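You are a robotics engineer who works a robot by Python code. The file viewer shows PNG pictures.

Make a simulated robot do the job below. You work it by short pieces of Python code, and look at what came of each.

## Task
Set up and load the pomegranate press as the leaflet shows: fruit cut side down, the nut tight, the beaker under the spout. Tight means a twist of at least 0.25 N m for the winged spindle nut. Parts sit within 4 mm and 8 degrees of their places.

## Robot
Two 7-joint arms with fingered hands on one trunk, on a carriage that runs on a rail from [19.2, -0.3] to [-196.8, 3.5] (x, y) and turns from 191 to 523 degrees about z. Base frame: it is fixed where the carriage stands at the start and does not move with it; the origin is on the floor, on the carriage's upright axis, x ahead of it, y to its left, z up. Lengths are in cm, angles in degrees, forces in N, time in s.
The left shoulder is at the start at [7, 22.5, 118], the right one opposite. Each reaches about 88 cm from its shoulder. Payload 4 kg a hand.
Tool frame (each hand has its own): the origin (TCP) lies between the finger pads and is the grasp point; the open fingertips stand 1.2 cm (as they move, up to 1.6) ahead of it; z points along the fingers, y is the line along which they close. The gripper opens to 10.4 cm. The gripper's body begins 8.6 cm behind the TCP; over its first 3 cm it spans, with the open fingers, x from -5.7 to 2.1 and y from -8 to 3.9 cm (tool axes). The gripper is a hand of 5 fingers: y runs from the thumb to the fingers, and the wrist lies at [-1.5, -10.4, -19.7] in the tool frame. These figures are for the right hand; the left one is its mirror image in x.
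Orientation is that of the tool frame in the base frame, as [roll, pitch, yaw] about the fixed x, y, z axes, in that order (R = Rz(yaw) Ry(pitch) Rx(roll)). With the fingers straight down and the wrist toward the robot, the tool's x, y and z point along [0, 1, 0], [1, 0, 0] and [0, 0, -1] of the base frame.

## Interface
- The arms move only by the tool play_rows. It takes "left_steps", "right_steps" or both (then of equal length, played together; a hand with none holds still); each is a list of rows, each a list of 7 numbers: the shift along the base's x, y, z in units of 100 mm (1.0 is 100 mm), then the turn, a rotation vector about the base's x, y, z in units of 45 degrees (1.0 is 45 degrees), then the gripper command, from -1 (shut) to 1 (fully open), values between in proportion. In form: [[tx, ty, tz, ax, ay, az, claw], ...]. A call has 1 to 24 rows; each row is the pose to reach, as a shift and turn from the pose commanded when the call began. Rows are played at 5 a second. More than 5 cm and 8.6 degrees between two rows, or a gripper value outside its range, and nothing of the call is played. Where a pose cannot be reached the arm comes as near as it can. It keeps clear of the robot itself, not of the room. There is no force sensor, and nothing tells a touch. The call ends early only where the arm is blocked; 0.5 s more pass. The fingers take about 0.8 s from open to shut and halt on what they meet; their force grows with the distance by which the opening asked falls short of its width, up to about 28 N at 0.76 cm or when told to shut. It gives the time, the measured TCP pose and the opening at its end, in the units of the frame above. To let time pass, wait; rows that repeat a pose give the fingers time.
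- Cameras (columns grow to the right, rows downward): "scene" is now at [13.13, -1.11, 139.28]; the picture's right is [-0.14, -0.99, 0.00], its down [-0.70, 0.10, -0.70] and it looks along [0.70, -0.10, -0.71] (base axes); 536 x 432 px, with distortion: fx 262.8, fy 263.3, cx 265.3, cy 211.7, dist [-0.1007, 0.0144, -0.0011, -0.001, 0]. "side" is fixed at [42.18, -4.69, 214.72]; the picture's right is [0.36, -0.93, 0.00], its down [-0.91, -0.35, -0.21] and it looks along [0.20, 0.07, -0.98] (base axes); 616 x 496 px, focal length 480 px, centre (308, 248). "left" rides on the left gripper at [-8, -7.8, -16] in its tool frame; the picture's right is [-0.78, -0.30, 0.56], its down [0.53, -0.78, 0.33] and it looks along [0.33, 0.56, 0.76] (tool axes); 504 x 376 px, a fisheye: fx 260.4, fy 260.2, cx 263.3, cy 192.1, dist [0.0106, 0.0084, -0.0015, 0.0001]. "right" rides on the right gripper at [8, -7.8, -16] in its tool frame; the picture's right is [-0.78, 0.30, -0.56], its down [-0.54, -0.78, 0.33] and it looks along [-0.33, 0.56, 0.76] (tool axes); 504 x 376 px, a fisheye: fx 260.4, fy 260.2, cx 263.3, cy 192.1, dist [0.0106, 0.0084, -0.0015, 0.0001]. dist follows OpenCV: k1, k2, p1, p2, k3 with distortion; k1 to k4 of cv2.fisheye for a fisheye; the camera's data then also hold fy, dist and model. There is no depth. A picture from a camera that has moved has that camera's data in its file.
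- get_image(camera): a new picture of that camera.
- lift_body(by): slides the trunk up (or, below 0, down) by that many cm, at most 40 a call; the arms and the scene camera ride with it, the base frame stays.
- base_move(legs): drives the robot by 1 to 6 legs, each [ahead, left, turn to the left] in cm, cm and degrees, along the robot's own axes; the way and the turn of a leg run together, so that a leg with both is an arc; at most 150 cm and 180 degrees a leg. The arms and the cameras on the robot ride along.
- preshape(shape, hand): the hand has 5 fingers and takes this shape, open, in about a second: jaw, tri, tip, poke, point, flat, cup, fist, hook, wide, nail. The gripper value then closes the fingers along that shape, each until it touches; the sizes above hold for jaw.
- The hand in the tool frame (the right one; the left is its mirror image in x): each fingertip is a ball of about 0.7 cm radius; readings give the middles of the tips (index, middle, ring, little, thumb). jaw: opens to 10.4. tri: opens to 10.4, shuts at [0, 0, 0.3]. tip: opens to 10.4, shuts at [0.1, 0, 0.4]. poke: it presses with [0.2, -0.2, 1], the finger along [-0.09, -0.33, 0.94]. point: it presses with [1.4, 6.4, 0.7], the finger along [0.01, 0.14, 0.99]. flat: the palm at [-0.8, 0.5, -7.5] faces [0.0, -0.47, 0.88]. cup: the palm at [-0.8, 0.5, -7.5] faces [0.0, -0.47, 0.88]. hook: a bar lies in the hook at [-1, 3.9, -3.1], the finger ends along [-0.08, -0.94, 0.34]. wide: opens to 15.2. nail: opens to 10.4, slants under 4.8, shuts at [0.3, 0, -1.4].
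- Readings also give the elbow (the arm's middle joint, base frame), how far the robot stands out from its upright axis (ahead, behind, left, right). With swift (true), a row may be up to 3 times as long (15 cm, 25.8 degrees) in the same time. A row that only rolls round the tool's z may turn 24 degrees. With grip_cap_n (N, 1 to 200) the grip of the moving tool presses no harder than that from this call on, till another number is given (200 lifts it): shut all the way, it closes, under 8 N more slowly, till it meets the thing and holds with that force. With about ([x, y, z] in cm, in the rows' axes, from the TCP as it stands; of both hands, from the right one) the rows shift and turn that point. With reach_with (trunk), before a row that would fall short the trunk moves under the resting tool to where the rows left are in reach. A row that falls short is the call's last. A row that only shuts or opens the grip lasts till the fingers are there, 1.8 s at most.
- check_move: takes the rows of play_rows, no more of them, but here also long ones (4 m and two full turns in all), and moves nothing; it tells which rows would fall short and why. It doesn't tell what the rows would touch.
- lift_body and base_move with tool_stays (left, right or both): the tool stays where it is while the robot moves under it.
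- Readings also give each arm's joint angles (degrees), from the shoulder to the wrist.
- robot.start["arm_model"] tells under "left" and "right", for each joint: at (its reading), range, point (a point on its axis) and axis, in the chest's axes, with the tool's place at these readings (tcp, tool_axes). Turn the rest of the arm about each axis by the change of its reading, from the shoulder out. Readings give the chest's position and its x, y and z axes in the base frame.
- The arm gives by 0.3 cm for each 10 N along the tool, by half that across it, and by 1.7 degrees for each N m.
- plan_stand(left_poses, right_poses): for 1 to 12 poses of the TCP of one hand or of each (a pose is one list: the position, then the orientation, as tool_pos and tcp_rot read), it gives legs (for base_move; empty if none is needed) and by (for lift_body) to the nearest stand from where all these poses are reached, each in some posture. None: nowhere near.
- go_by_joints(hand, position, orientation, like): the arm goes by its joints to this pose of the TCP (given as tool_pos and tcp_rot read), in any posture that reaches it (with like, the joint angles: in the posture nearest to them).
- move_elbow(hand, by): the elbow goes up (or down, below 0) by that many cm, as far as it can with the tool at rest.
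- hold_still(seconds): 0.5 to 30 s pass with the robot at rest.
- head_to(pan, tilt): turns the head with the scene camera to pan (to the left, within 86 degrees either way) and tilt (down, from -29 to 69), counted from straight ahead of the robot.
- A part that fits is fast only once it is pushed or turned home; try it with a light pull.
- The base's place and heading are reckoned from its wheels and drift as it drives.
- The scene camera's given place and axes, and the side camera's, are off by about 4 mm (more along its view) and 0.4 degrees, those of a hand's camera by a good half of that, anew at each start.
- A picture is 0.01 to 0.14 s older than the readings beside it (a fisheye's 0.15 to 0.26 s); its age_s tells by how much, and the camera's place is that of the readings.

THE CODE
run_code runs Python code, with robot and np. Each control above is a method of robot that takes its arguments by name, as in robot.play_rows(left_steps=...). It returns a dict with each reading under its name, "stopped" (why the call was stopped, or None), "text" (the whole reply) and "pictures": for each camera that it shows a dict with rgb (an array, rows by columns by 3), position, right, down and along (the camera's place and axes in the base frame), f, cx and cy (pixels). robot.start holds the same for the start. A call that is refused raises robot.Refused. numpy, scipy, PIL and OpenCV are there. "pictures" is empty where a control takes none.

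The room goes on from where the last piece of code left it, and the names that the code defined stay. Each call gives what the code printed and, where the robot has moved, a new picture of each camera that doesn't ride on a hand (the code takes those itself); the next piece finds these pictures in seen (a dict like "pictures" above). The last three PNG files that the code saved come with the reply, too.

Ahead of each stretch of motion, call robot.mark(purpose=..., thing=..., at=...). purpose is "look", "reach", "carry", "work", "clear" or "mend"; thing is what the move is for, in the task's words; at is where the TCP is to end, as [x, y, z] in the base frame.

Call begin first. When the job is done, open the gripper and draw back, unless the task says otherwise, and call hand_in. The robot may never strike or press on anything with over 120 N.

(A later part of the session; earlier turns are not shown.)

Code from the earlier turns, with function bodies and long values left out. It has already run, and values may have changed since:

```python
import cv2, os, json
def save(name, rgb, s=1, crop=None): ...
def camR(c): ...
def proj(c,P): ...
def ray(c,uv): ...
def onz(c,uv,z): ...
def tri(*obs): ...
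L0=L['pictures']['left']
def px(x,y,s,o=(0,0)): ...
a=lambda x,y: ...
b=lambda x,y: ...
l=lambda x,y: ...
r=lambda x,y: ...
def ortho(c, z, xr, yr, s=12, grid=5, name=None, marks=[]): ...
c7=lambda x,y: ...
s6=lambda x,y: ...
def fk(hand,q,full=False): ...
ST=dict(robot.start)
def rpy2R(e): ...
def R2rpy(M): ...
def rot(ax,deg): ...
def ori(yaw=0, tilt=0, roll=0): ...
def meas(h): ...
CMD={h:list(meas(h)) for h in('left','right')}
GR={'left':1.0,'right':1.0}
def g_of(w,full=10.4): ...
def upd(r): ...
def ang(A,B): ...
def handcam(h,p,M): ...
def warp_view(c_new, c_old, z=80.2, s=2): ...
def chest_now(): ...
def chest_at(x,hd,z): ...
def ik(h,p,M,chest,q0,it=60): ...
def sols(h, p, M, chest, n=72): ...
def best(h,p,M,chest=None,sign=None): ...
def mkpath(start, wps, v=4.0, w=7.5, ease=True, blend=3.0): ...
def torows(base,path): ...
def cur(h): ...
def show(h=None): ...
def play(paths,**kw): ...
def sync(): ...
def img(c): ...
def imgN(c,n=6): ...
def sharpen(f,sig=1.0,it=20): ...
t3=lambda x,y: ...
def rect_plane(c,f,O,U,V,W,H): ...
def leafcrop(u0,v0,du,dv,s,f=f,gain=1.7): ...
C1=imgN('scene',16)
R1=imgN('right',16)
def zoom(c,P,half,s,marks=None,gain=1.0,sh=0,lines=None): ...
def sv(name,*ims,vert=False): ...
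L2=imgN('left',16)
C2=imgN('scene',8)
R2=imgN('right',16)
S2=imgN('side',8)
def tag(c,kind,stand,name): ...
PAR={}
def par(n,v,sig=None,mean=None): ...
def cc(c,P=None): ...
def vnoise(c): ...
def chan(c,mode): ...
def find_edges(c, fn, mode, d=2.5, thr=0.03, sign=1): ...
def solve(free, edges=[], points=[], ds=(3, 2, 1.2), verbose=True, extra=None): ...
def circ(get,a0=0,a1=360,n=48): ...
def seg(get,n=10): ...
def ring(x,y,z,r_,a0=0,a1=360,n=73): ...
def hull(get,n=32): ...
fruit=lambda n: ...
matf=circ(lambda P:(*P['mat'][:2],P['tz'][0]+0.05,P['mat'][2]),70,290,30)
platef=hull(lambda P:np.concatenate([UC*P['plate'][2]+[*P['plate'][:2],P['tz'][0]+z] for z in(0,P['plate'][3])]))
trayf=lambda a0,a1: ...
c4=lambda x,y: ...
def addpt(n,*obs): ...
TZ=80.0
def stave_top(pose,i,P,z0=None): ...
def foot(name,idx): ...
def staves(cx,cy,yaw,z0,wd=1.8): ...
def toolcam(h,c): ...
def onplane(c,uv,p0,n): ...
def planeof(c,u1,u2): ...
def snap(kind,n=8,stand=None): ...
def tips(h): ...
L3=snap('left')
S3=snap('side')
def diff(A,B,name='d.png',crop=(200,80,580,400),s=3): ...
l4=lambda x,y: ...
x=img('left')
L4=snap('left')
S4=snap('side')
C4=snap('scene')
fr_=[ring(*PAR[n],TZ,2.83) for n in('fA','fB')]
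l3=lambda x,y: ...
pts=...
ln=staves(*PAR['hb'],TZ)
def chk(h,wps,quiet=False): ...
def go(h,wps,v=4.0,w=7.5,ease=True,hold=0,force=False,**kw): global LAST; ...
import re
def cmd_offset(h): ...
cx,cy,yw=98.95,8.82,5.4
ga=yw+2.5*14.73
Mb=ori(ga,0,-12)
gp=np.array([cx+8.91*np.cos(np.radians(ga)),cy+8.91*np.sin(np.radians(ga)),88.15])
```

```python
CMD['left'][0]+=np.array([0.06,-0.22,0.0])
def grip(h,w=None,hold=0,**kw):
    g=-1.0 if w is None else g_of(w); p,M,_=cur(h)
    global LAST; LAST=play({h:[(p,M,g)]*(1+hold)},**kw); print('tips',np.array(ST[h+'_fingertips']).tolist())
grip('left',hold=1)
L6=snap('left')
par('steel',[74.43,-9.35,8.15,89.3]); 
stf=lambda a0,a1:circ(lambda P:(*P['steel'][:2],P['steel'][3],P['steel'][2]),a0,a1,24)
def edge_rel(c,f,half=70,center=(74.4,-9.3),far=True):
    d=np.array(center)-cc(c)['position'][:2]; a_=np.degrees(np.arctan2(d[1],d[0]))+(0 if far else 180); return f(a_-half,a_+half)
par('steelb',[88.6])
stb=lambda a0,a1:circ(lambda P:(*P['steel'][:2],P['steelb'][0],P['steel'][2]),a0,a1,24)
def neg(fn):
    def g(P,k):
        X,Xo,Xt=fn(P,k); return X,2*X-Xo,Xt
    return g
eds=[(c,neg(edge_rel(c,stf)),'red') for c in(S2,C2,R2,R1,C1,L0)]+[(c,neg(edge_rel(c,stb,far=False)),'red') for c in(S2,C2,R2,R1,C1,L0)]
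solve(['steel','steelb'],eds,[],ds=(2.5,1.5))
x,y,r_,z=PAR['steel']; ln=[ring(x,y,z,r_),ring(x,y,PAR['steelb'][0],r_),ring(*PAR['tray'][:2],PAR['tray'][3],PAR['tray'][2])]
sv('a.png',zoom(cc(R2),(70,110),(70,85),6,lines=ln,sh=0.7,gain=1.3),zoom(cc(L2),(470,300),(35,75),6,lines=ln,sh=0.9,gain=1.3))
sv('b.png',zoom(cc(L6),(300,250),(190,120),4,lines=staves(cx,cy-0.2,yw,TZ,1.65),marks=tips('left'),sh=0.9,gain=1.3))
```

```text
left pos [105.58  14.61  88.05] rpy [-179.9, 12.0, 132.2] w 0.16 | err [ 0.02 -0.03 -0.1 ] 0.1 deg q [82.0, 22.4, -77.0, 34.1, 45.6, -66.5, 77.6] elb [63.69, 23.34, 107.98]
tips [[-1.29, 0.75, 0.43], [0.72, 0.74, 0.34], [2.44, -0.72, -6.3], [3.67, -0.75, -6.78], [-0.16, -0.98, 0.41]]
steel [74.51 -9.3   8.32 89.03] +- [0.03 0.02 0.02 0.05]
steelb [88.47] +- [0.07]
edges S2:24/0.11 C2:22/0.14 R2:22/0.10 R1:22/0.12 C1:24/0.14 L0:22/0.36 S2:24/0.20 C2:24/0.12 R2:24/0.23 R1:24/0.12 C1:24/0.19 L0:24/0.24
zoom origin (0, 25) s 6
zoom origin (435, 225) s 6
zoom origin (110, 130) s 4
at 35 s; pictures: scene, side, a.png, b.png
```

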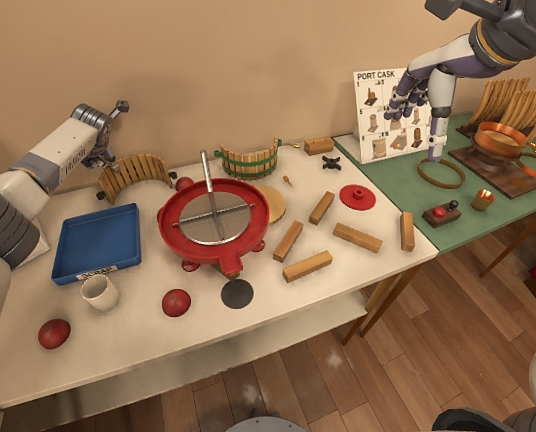

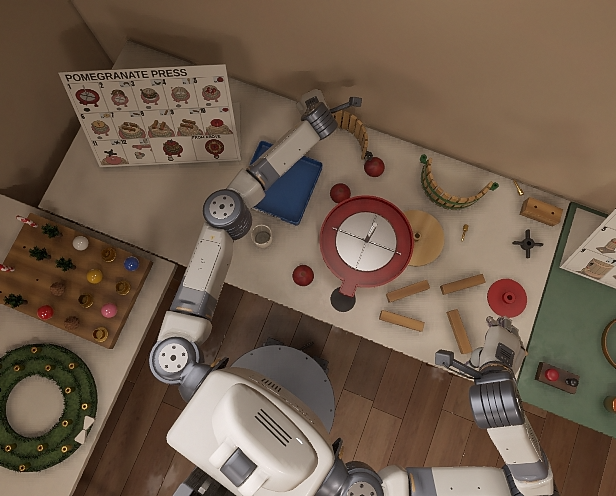

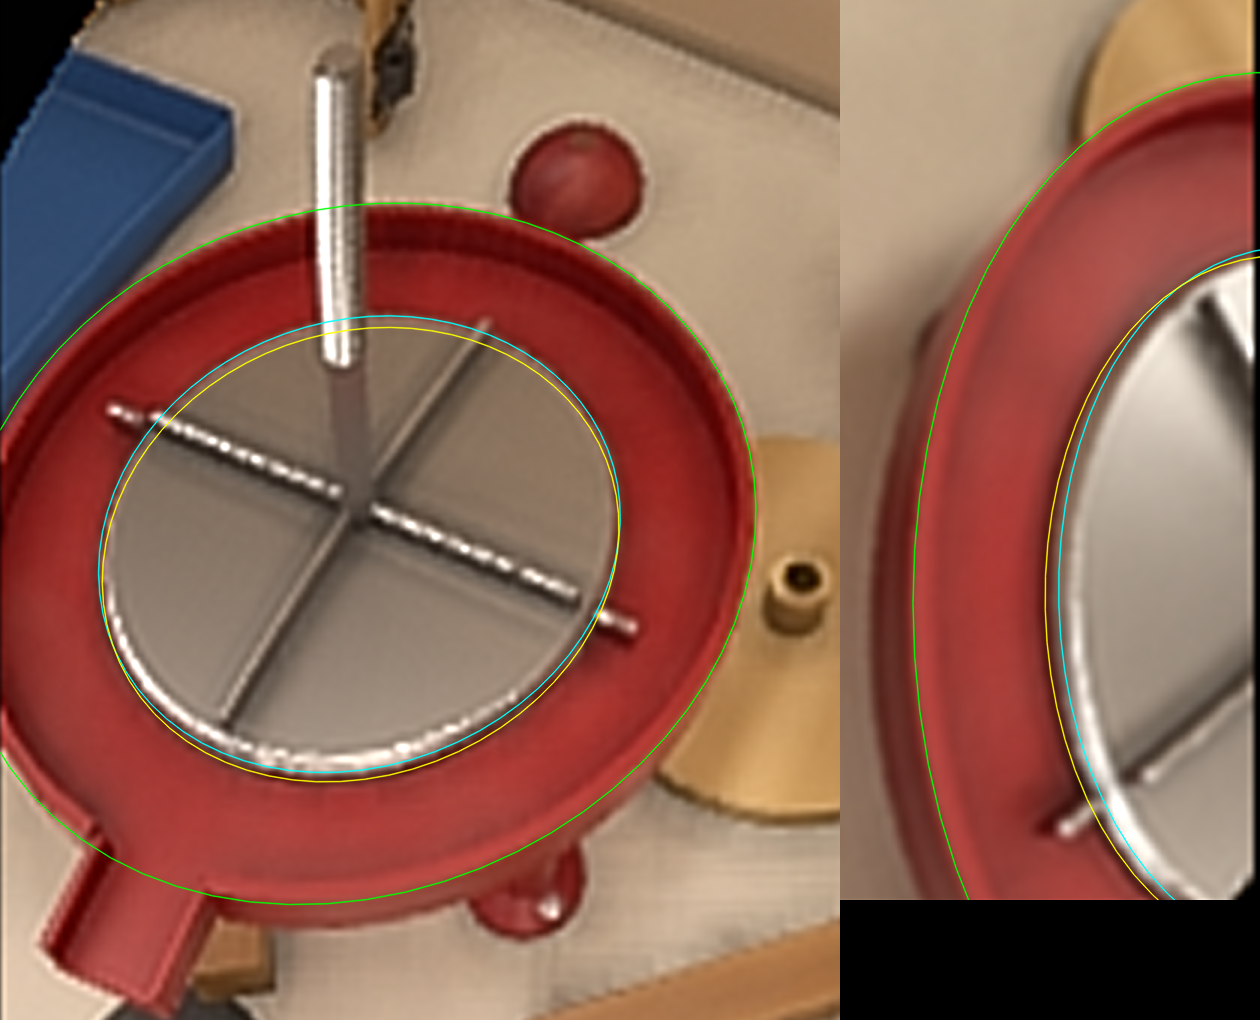

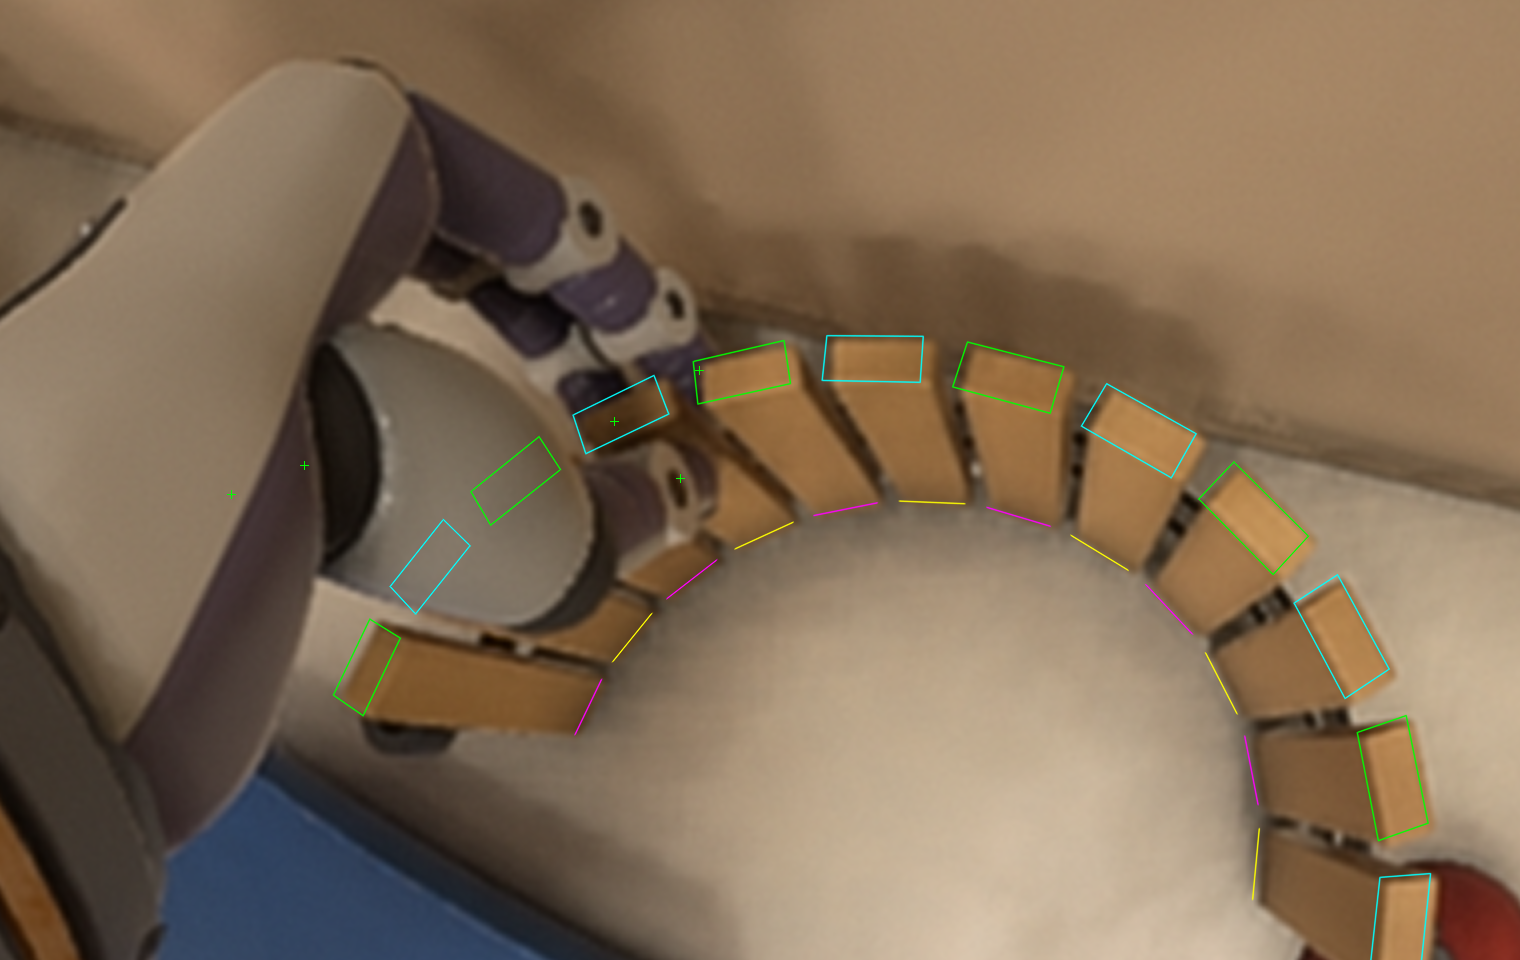

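```python
def T_of(p,M):
    T=np.eye(4); T[:3,:3]=M; T[:3,3]=p; return T
def pose6(v): return T_of(v[:3],rpy2R(v[3:]))
def to6(T): return np.concatenate([T[:3,3],R2rpy(T[:3,:3])])
def xf(T,X): return np.asarray(X)@T[:3,:3].T+T[:3,3]
HT=np.linalg.inv(T_of(*meas('left')))@pose6([98.95,8.5,TZ,0,0,5.4])   # half in the tool frame
robot.mark(purpose='carry',thing='basket half with the black hoops',at=[81.6,-4.0,96.6])
p,M,g=cur('left')
go('left',[(p+[-0.3,0,4],M,-1,2.0),(p+[-4,-2,12.5],M,-1,3.5)],hold=1)
L7=snap('left'); S7=snap('side'); C7=snap('scene')
def half_lines(T,wd=1.68): return [xf(T,x) for x in staves(0,0,0,0,wd)]
T=T_of(*meas('left'))@HT; ln=half_lines(T)
sv('a.png',zoom(cc(L7),(310,250),(190,125),4,lines=ln,marks=tips('left'),sh=0.9,gain=1.3))
sv('b.png',zoom(cc(C7),T[:3,3]+[3,0,5],(55,45),7,lines=ln,gain=1.2),zoom(cc(S7),T[:3,3]+[3,0,5],(50,45),7,lines=ln,gain=1.3))
```

```text
left pos [101.67  12.8  100.84] rpy [179.8, 11.7, 131.9] w 0.13 | err [0.11 0.16 0.19] 0.5 deg q [90.7, 28.8, -74.9, 53.0, 46.7, -84.2, 80.6] elb [64.16, 27.14, 113.17]
zoom origin (120, 125) s 4
zoom origin (74, 101) s 7
zoom origin (292, 85) s 7
at 37 s; pictures: scene, side, a.png, b.png
```

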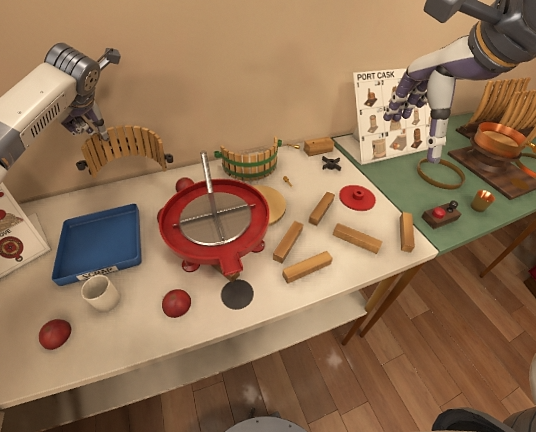

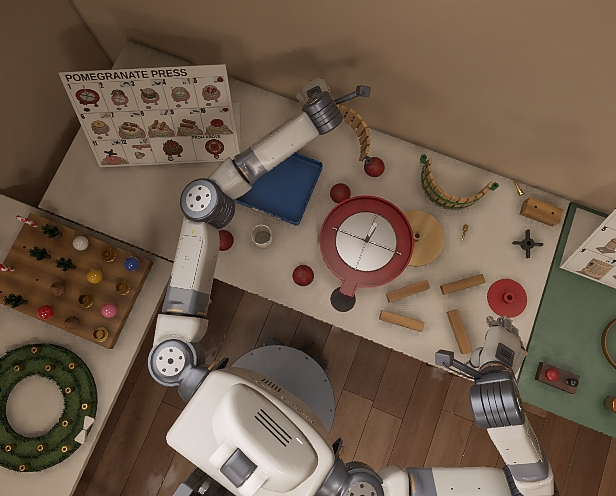

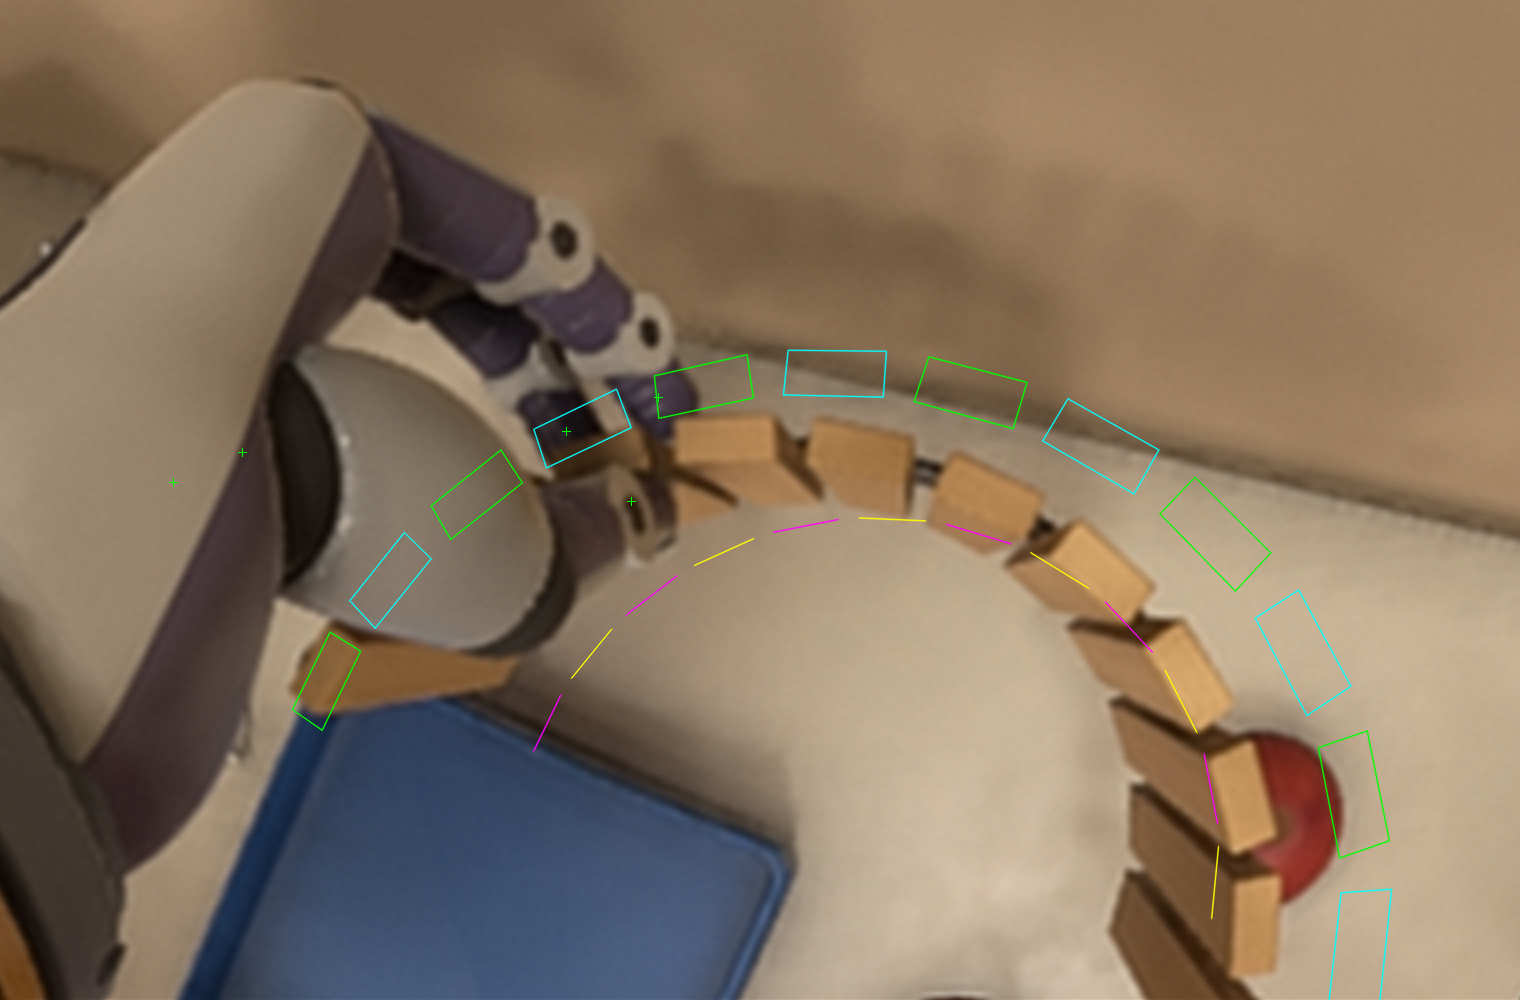

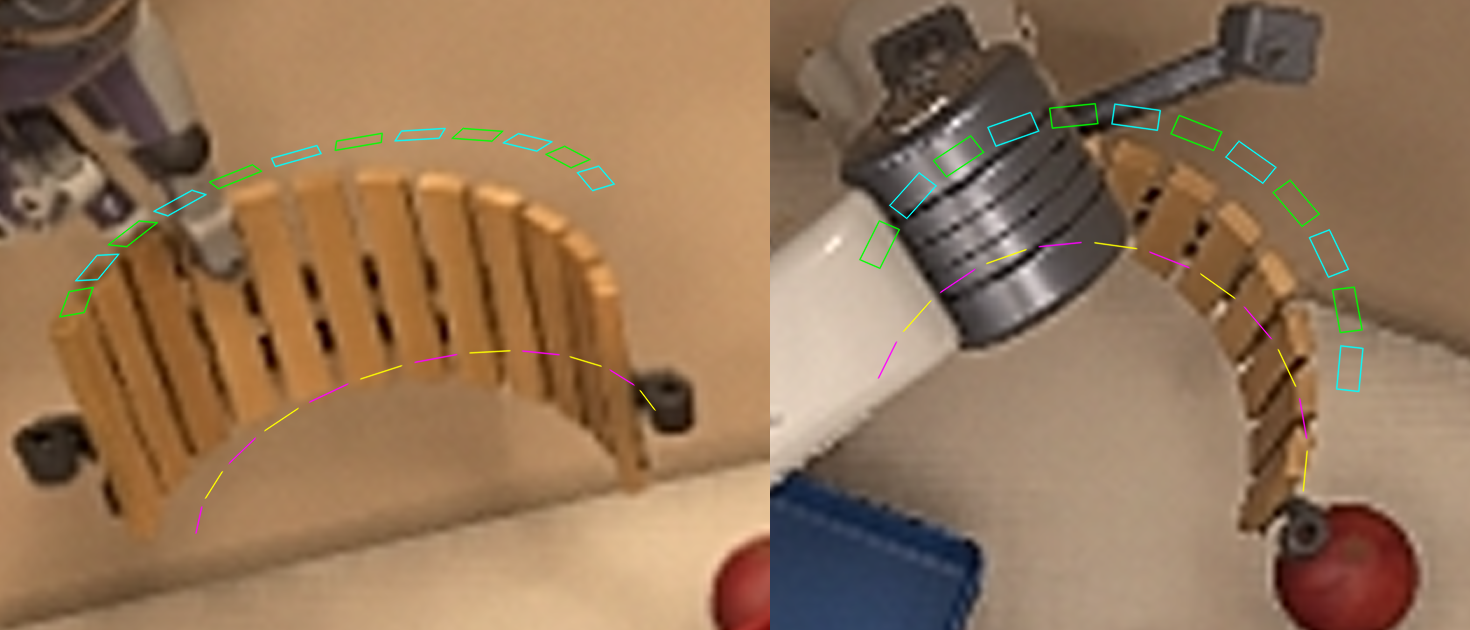

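```python
print(ST['left_fingertips'])
x=robot.get_image(camera='left'); print(x['text'],x.get('time')); x=x['pictures']['left']; print(np.abs(cv2.GaussianBlur(x['rgb'].astype(np.float32)-L7['f32'],(0,0),1.5)).max())
PAR['tz'][0]=TZ
def st_local(i,top=True,dr=0.4,du=0):
    Ri,t,H,pit=PAR['hd']; a_=np.radians((i-5.5)*pit); e=np.array([np.cos(a_),np.sin(a_),0]); u=np.array([-e[1],e[0],0]); return e*(Ri+dr)+u*du+[0,0,H if top else 0]
par('h6',to6(T))
A_=lambda x,y:px(x,y,4,(120,125)); B_=lambda x,y:px(x,y,7,(74,101)); D_=lambda x,y:px(x-770,y,7,(292,85))
ob=[(L7,st_local(i),A_(*q)) for i,q in[(7,(725,438)),(6,(862,450)),(5,(992,496)),(4,(1098,571)),(3,(1190,672)),(2,(1248,795)),(1,(1255,924)),(11,(325,670))]]
ob+=[(C7,st_local(i),B_(*q)) for i,q in[(7,(256,192)),(6,(318,180)),(5,(381,177)),(4,(441,182)),(3,(497,194)),(2,(545,215)),(1,(581,246)),(0,(600,280))]]
ob+=[(C7,st_local(0,False,0.4,-0.8),B_(635,490)),(C7,st_local(11,False,0.4,0.8),B_(143,535)),(S7,np.array([0,-10.7,5.3]),D_(1307,530))]
ob+=[(S7,st_local(i),D_(*q)) for i,q in[(5,(1195,182)),(4,(1240,222)),(3,(1277,272)),(2,(1300,330))]]
solve(['h6'],[],[(c,(lambda P,X=X:xf(pose6(P['h6']),X)),uv,0.8) for c,X,uv in ob])
T=pose6(PAR['h6']); ln=half_lines(T)
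print('tips in half frame',xf(np.linalg.inv(T),tips('left')), 'tilt',np.degrees(np.arccos(T[2,2])))
print('feet z',[round(xf(T,st_local(i,False))[2],1) for i in range(12)])
sv('a.png',zoom(cc(L7),(310,280),(150,95),4,lines=ln,marks=tips('left'),sh=0.9,gain=1.3),zoom(cc(C7),T[:3,3]+[3,0,5],(55,45),5,lines=ln,gain=1.2))
```

```text
[[-1.3, 0.39, 0.3], [0.74, 0.78, 0.26], [2.47, -0.4, -6.58], [3.7, -0.41, -6.99], [-0.05, -1.17, 0.3]]
taken None
3.9203672
h6 [94.99  8.63 91.14  7.7  -6.45 -3.91] +- [0.18 0.07 0.09 0.47 1.07 0.24]
points Le12:0.4 Le12:0.9 Le12:1.2 Le12:0.8 Le12:0.5 Le12:1.7 Le12:0.0 Le12:0.4 Sc14:0.3 Sc14:0.2 Sc14:0.4 Sc14:0.6 Sc14:0.6 Sc14:0.5 Sc14:0.3 Sc14:0.5 Sc14:0.4 Sc14:0.2 Si13:0.8 Si13:0.4 Si13:0.7 Si13:0.6 Si13:0.6
tips in half frame [[ 8.65  5.1   8.15]
 [ 7.45  6.73  7.68]
 [ 5.13  8.89 14.1 ]
 [ 4.22  9.81 14.23]
 [ 6.67  4.83  8.14]] tilt 10.03194368578398
feet z [np.float64(90.1), np.float64(90.5), np.float64(90.8), np.float64(91.2), np.float64(91.6), np.float64(92.0), np.float64(92.3), np.float64(92.5), np.float64(92.7), np.float64(92.7), np.float64(92.6), np.float64(92.5)]
zoom origin (160, 185) s 4
zoom origin (68, 108) s 5
at 37 s; pictures: a.png
```

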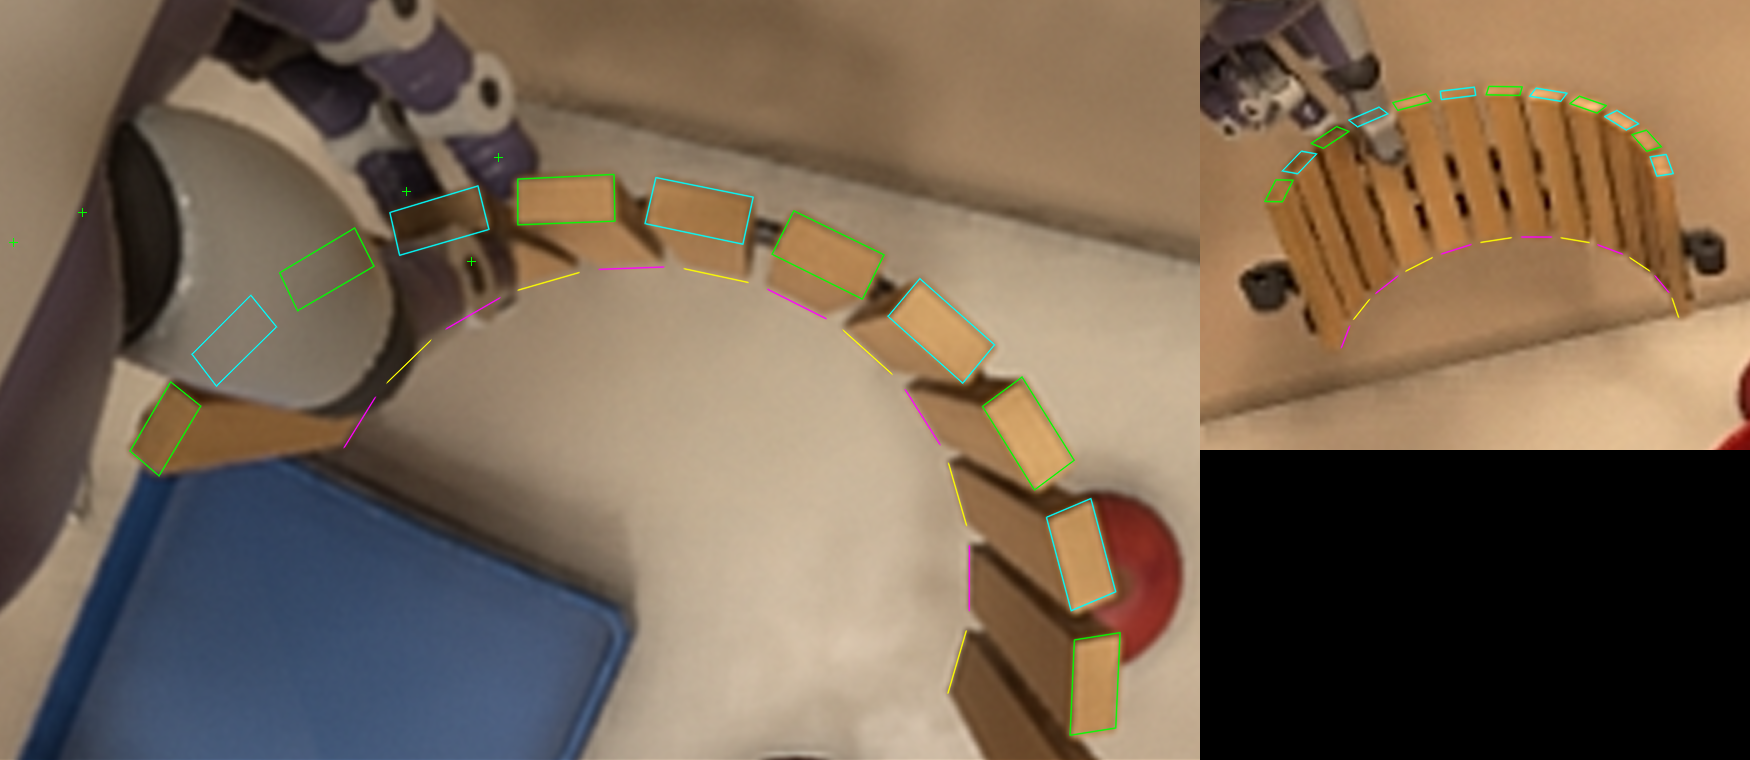

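```python
HT=np.linalg.inv(T_of(*meas('left')))@pose6(PAR['h6'])
def tool_for(T,HT):
    X=T@np.linalg.inv(HT); return X[:3,3],X[:3,:3]
SP=np.array([74.47,-9.32]); FZ=88.4
wps=[(*tool_for(pose6([90,1,94.5,3,-2,-2]),HT),-1),(*tool_for(pose6([82,-7.5,94.2,0,0,0]),HT),-1),(*tool_for(pose6([75.6,-9.3,92.2,0,0,-0.3]),HT),-1,2.5)]
p,M=tool_for(pose6([*SP,FZ,0,0,-0.3]),HT); print(p,R2rpy(M),'spindle top in tool',M.T@(np.array([*SP,106.3])-p))
go('left',wps,v=3.3,w=5,hold=1)
L8=snap('left'); S8=snap('side'); C8=snap('scene'); R8=snap('right')
T=T_of(*meas('left'))@HT; ln=half_lines(T); x,y,r_,z=PAR['steel']; seat=[ring(x,y,z,r_),ring(x,y,PAR['steelb'][0],r_),ring(*PAR['tray'][:2],PAR['tray'][3],PAR['tray'][2])]
print(ST['left_fingertips'])
sv('a.png',zoom(cc(L8),(310,250),(190,125),4,lines=ln+seat,marks=np.array([PAR['p_ribL'],PAR['p_ribR'],PAR['p_spf']]),sh=0.9,gain=1.3))
sv('b.png',zoom(cc(C8),T[:3,3]+[2,0,3],(62,55),6,lines=ln+seat,gain=1.2),zoom(cc(R8),T[:3,3]+[2,0,3],(70,70),6,lines=ln+seat,gain=1.3,sh=0.7))
```

```text
[81.93 -3.59 96.62] [-169.96   12.3   137.21] spindle top in tool [ -0.51 -10.84  -8.03]
left pos [ 83.23  -3.45 100.5 ] rpy [-169.9, 12.2, 137.1] w 0.29 | err [0.17 0.12 0.08] 0.2 deg q [90.6, 25.6, -76.3, 87.1, 59.4, -106.8, 117.0] elb [63.96, 25.2, 113.25]
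[[-0.85, 0.74, 0.43], [1.24, 0.54, 0.35], [2.47, -0.4, -6.58], [3.7, -0.41, -6.99], [-0.22, -1.04, 0.36]]
zoom origin (120, 125) s 4
zoom origin (145, 133) s 6
zoom origin (-3, 5) s 6
at 40 s; pictures: scene, side, a.png, b.png
```

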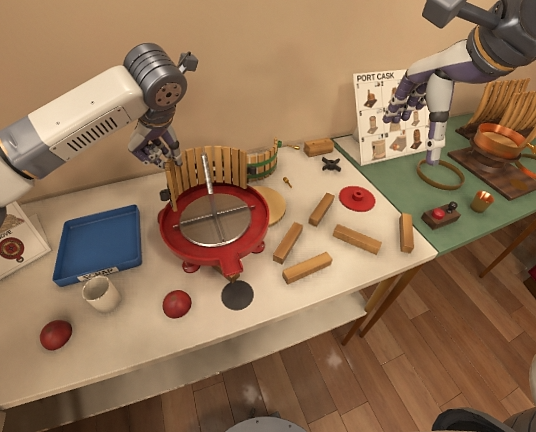

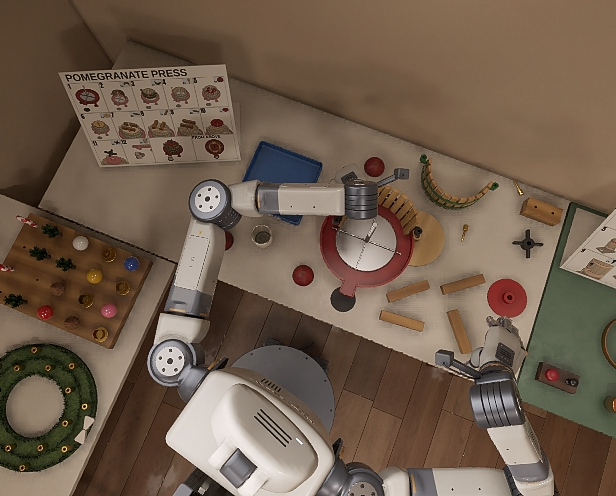

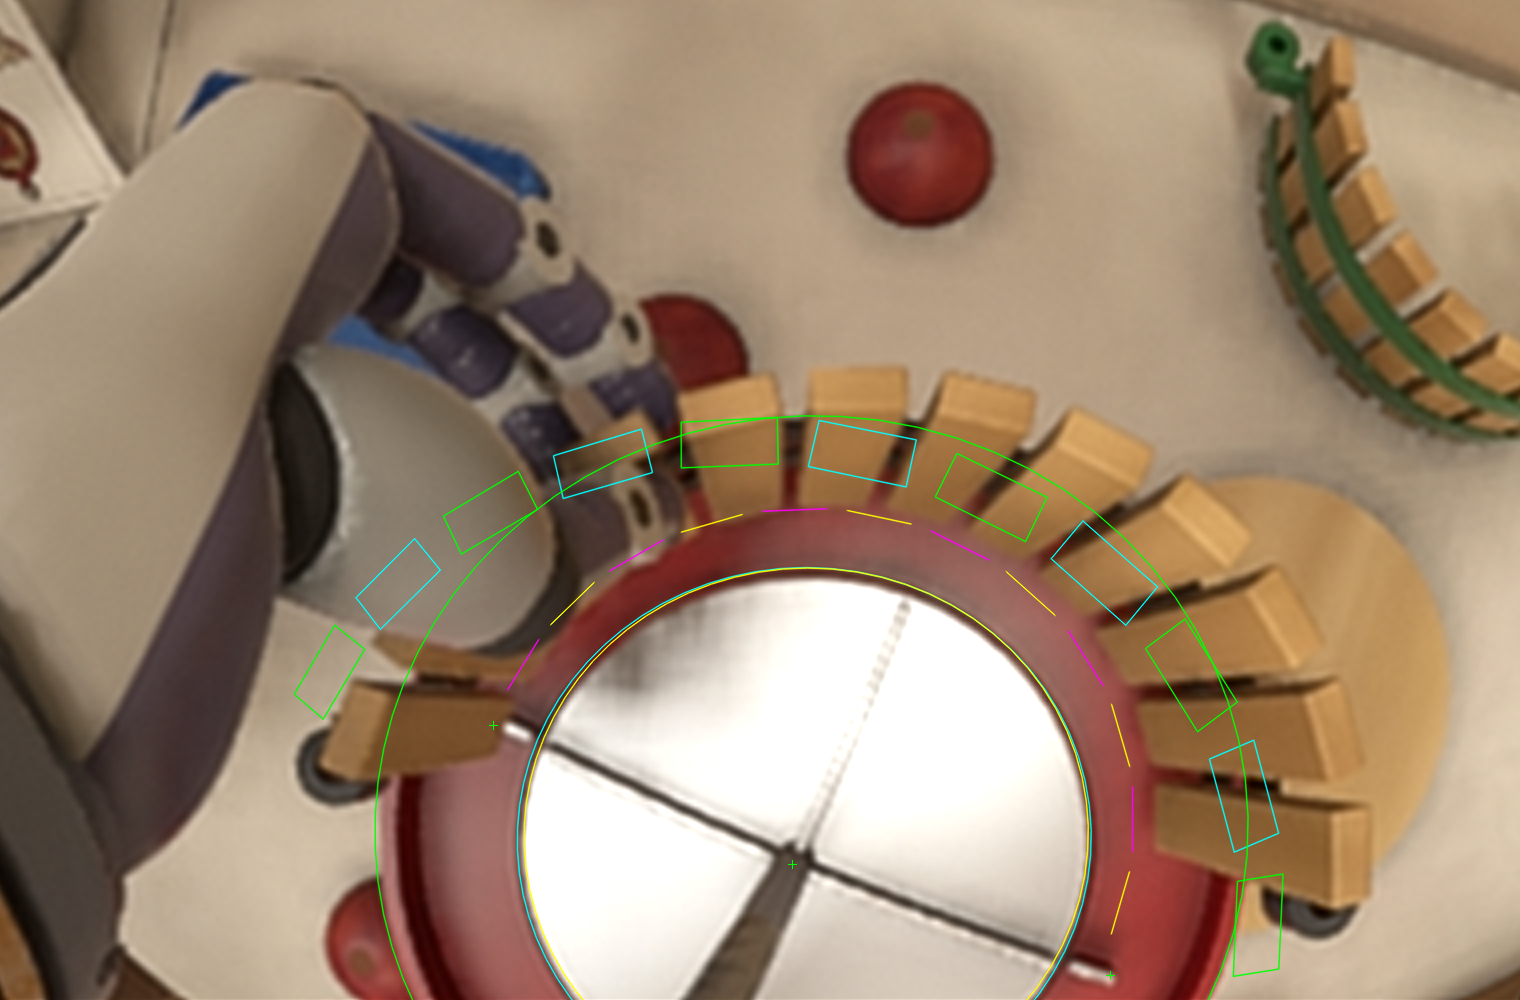

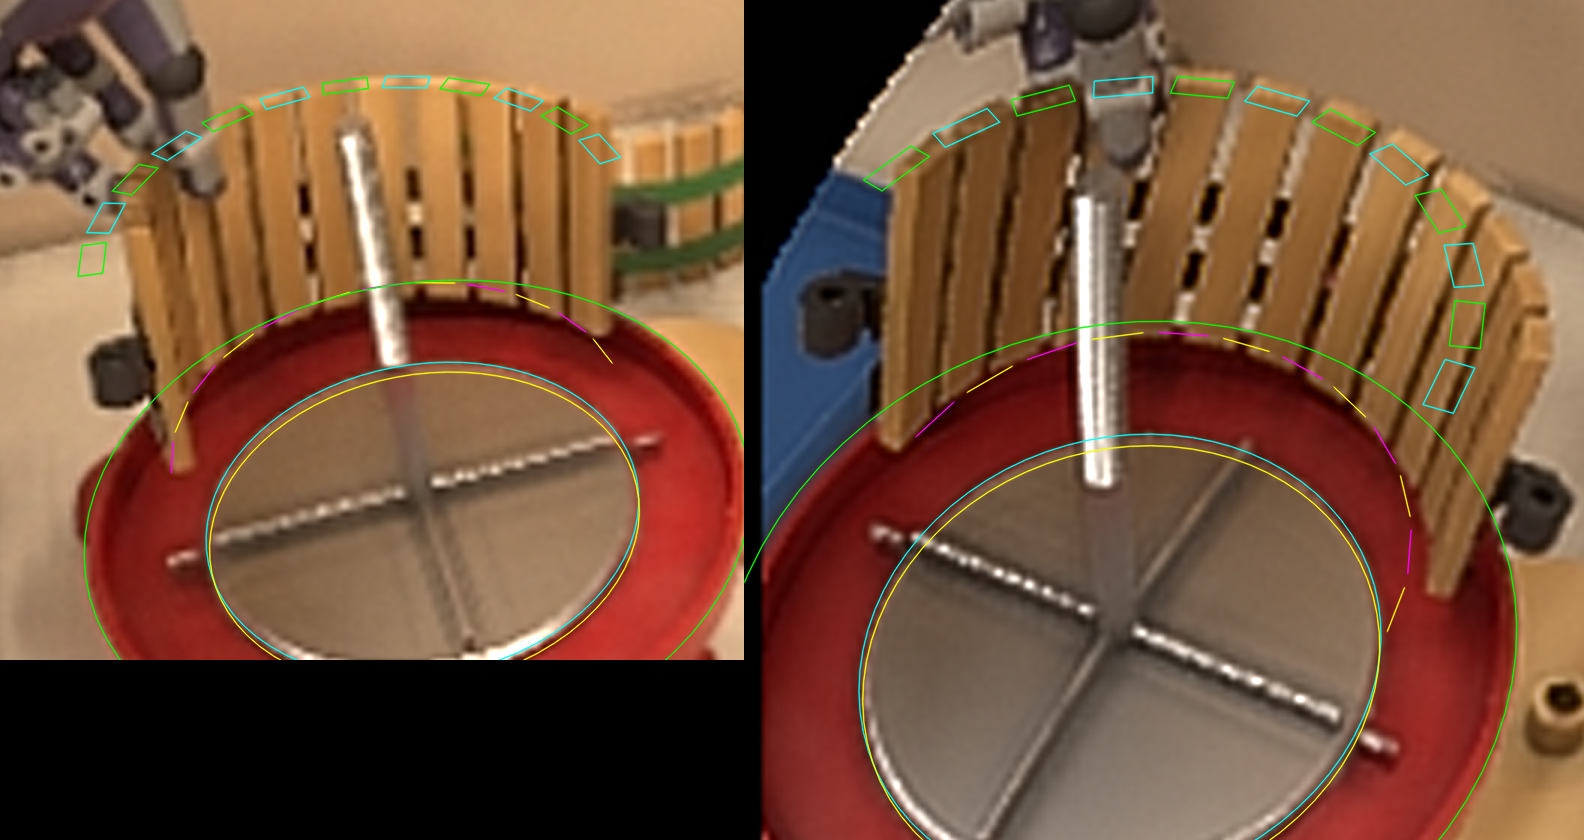

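```python
A_=lambda x,y:px(x,y,4,(120,125)); B_=lambda x,y:px(x,y,6,(145,133)); D_=lambda x,y:px(x-744,y,6,(-3,5))
for c in(L8,R8,C8): pass
eds=[(L8,neg(stf(-100,100)),'red'),(R8,neg(stf(-60,60)),'red'),(R8,neg(stb(130,250)),'red'),(C8,neg(stf(-70,50)),'red'),(C8,neg(stb(110,230)),'red'),(L8,fruit('fA'),'red'),(R8,platef,'red'),(C8,platef,'red'),(C8,matf,'dark'),(R8,matf,'dark')]
solve(['v_'+c['name'] for c in(L8,R8,C8)],eds,[],ds=(3,1.5)); print([PAR['v_'+c['name']] for c in(L8,R8,C8)])
ob=[(L8,st_local(i),A_(*q)) for i,q in[(7,(728,402)),(6,(858,388)),(5,(987,401)),(4,(1108,448)),(3,(1208,523)),(2,(1285,620)),(1,(1337,730)),(0,(1350,852)),(11,(352,730))]]
ob+=[(R8,st_local(i),D_(*q)) for i,q in[(0,(1533,338)),(1,(1528,286)),(2,(1505,237)),(3,(1467,189)),(4,(1416,147)),(5,(1351,112)),(6,(1281,89))]]
ob+=[(R8,st_local(0,False,0.4,-0.84),D_(1439,596)),(R8,st_local(11,False,0.4,0.84),D_(892,447)),(R8,np.array([0,10.7,5.3]),D_(822,290)),(R8,np.array([0,-10.7,5.3]),D_(1546,493))]
ob+=[(C8,st_local(11,False,0.4,0.84),B_(183,470)),(C8,st_local(0,False,0.4,-0.84),B_(600,332)),(C8,st_local(11,True,0.4,0.84),B_(137,235))]
solve(['h6'],[],[(c,(lambda P,X=X:xf(pose6(P['h6']),X)),uv,0.8) for c,X,uv in ob])
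T=pose6(PAR['h6']); ln=half_lines(T)
print('tips in half frame',xf(np.linalg.inv(T),tips('left')), 'tilt',np.degrees(np.arccos(T[2,2])))
print('feet z',[round(xf(T,st_local(i,False))[2],1) for i in range(12)])
sv('a.png',zoom(cc(L8),(330,290),(145,85),4,lines=ln+seat,marks=np.array([PAR['p_ribL'],PAR['p_ribR'],PAR['p_spf']]),sh=0.9,gain=1.3),zoom(cc(R8),T[:3,3]+[2,0,3],(70,70),4,lines=ln+seat,gain=1.3,sh=0.7))
```

```text
edges Le15:21/1.17 Ri18:22/0.12 Ri18:24/0.13 Sc17:22/0.12 Sc17:24/0.13 Le15:32/0.12 Ri18:32/0.11 Sc17:32/0.12 Sc17:30/0.13 Ri18:30/0.12
[array([-0.02, -0.1 ,  0.03, -0.01,  0.06,  0.03]), array([-0.02, -0.03,  0.01, -0.  ,  0.03, -0.05]), array([ 0.02, -0.  ,  0.02, -0.01, -0.01, -0.02])]
h6 [76.24 -9.78 92.72  7.12  6.41 13.4 ] +- [0.1  0.06 0.08 0.37 0.73 0.22]
points Le15:0.7 Le15:0.1 Le15:0.3 Le15:0.7 Le15:0.8 Le15:0.8 Le15:0.7 Le15:1.1 Le15:0.0 Ri18:0.7 Ri18:0.6 Ri18:0.6 Ri18:0.3 Ri18:0.2 Ri18:0.3 Ri18:0.2 Ri18:0.6 Ri18:0.8 Ri18:1.6 Ri18:1.0 Sc17:1.3 Sc17:1.0 Sc17:1.2
tips in half frame [[ 8.45  5.12  7.84]
 [ 7.19  6.67  7.17]
 [ 5.22  9.83 13.21]
 [ 4.55 10.94 13.14]
 [ 6.6   4.74  7.92]] tilt 9.566875277489098
feet z [np.float64(91.5), np.float64(91.3), np.float64(91.2), np.float64(91.3), np.float64(91.4), np.float64(91.6), np.float64(91.9), np.float64(92.2), np.float64(92.6), np.float64(93.0), np.float64(93.3), np.float64(93.6)]
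zoom origin (185, 205) s 4
zoom origin (1, 3) s 4
at 40 s; pictures: a.png
```

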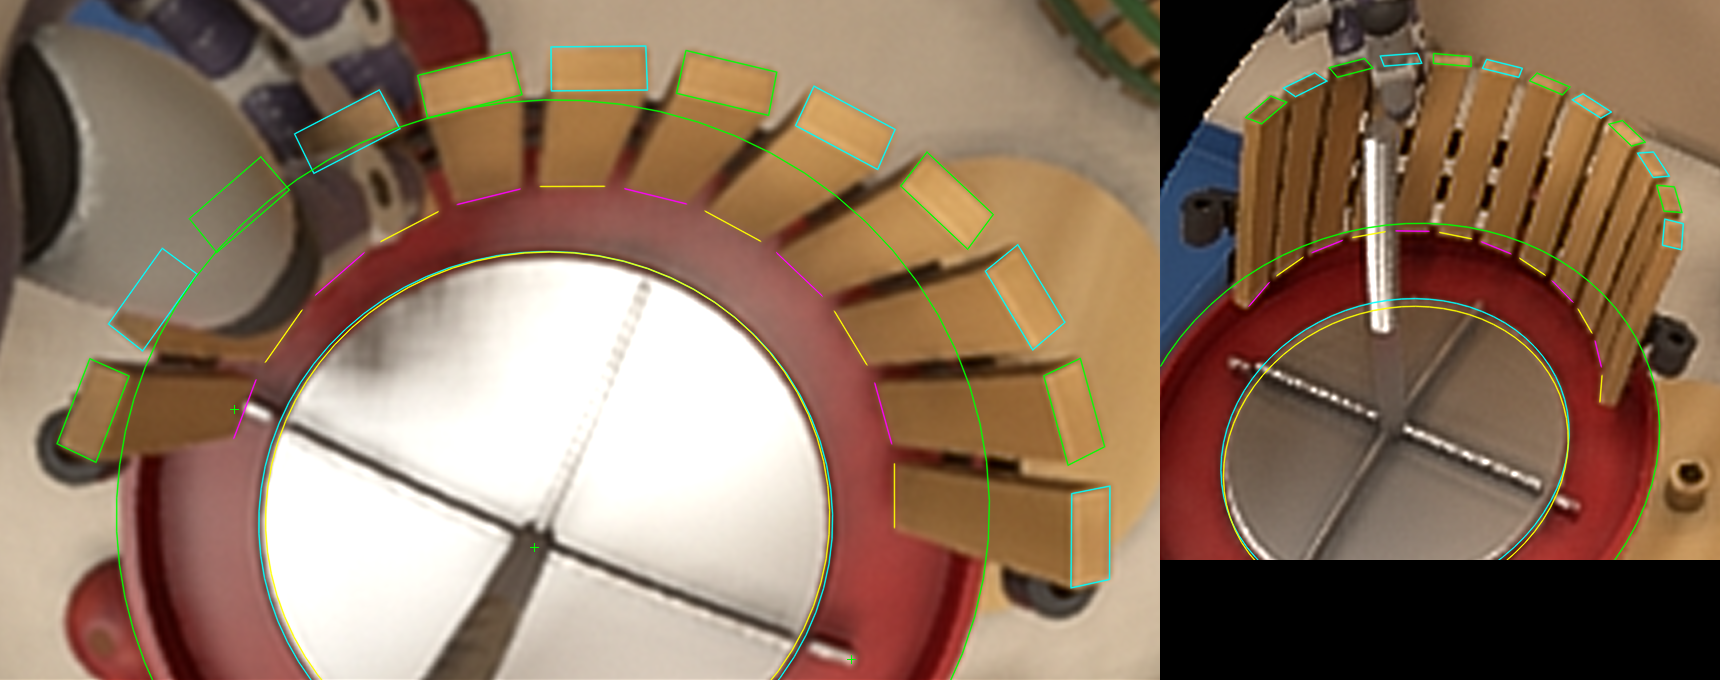

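```python
HT=np.linalg.inv(T_of(*meas('left')))@pose6(PAR['h6'])
rx,ry=PAR['h6'][3:5]; low=st_local(2,False)
def half_pose(rx,ry,yaw,ctr,zlow):
    Tl=pose6([*ctr,0,0,0,yaw]); T=pose6([0,0,0,rx,ry,yaw]); T[:3,3]=xf(Tl,low)-T[:3,:3]@low+[0,0,zlow]; return T
c0=SP+[1.0,0]
Ts=[half_pose(rx,ry,2,c0,FZ+2.2),half_pose(rx*0.8,ry*0.8,-0.3,c0,FZ+0.2),half_pose(0,0,-0.3,c0,FZ-0.05)]
wps=[(*tool_for(T,HT),-1,1.0) for T in Ts]
for w_ in wps: print(w_[0],R2rpy(w_[1]),'spindle',w_[1].T@(np.array([*SP,106.3])-w_[0]))
go('left',wps,w=4,hold=1)
L9=snap('left'); C9=snap('scene'); R9=snap('right')
T=T_of(*meas('left'))@HT; ln=half_lines(T); print(ST['left_fingertips'])
sv('a.png',zoom(cc(L9),(310,250),(190,125),4,lines=ln+seat,marks=np.array([PAR['p_ribL'],PAR['p_ribR'],PAR['p_spf']]),sh=0.9,gain=1.3))
sv('b.png',zoom(cc(C9),T[:3,3]+[2,0,3],(62,55),6,lines=ln+seat,gain=1.2),zoom(cc(R9),T[:3,3]+[2,0,3],(70,70),6,lines=ln+seat,gain=1.3,sh=0.7))
```

```text
[83.7  -4.55 99.86] [-169.9   12.2  125.7] spindle [  0.12 -11.28  -4.71]
[83.66 -4.65 97.63] [-170.19   14.09  123.48] spindle [ -0.98 -11.57  -6.82]
[82.84 -3.78 96.37] [-171.34   21.67  123.38] spindle [ -3.68 -11.31  -7.6 ]
left pos [82.79 -3.74 96.69] rpy [-171.1, 21.9, 123.5] w 0.27 | err [-0.05  0.04  0.32] 0.3 deg q [84.7, 34.6, -77.1, 99.3, 53.3, -90.7, 113.0] elb [62.61, 30.05, 109.71]
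[[-0.85, 0.74, 0.43], [0.99, 0.7, 0.45], [2.47, -0.4, -6.58], [3.7, -0.41, -6.99], [-0.11, -0.93, 0.15]]
zoom origin (120, 125) s 4
zoom origin (148, 144) s 6
zoom origin (-3, 20) s 6
at 42 s; pictures: scene, side, a.png, b.png
```

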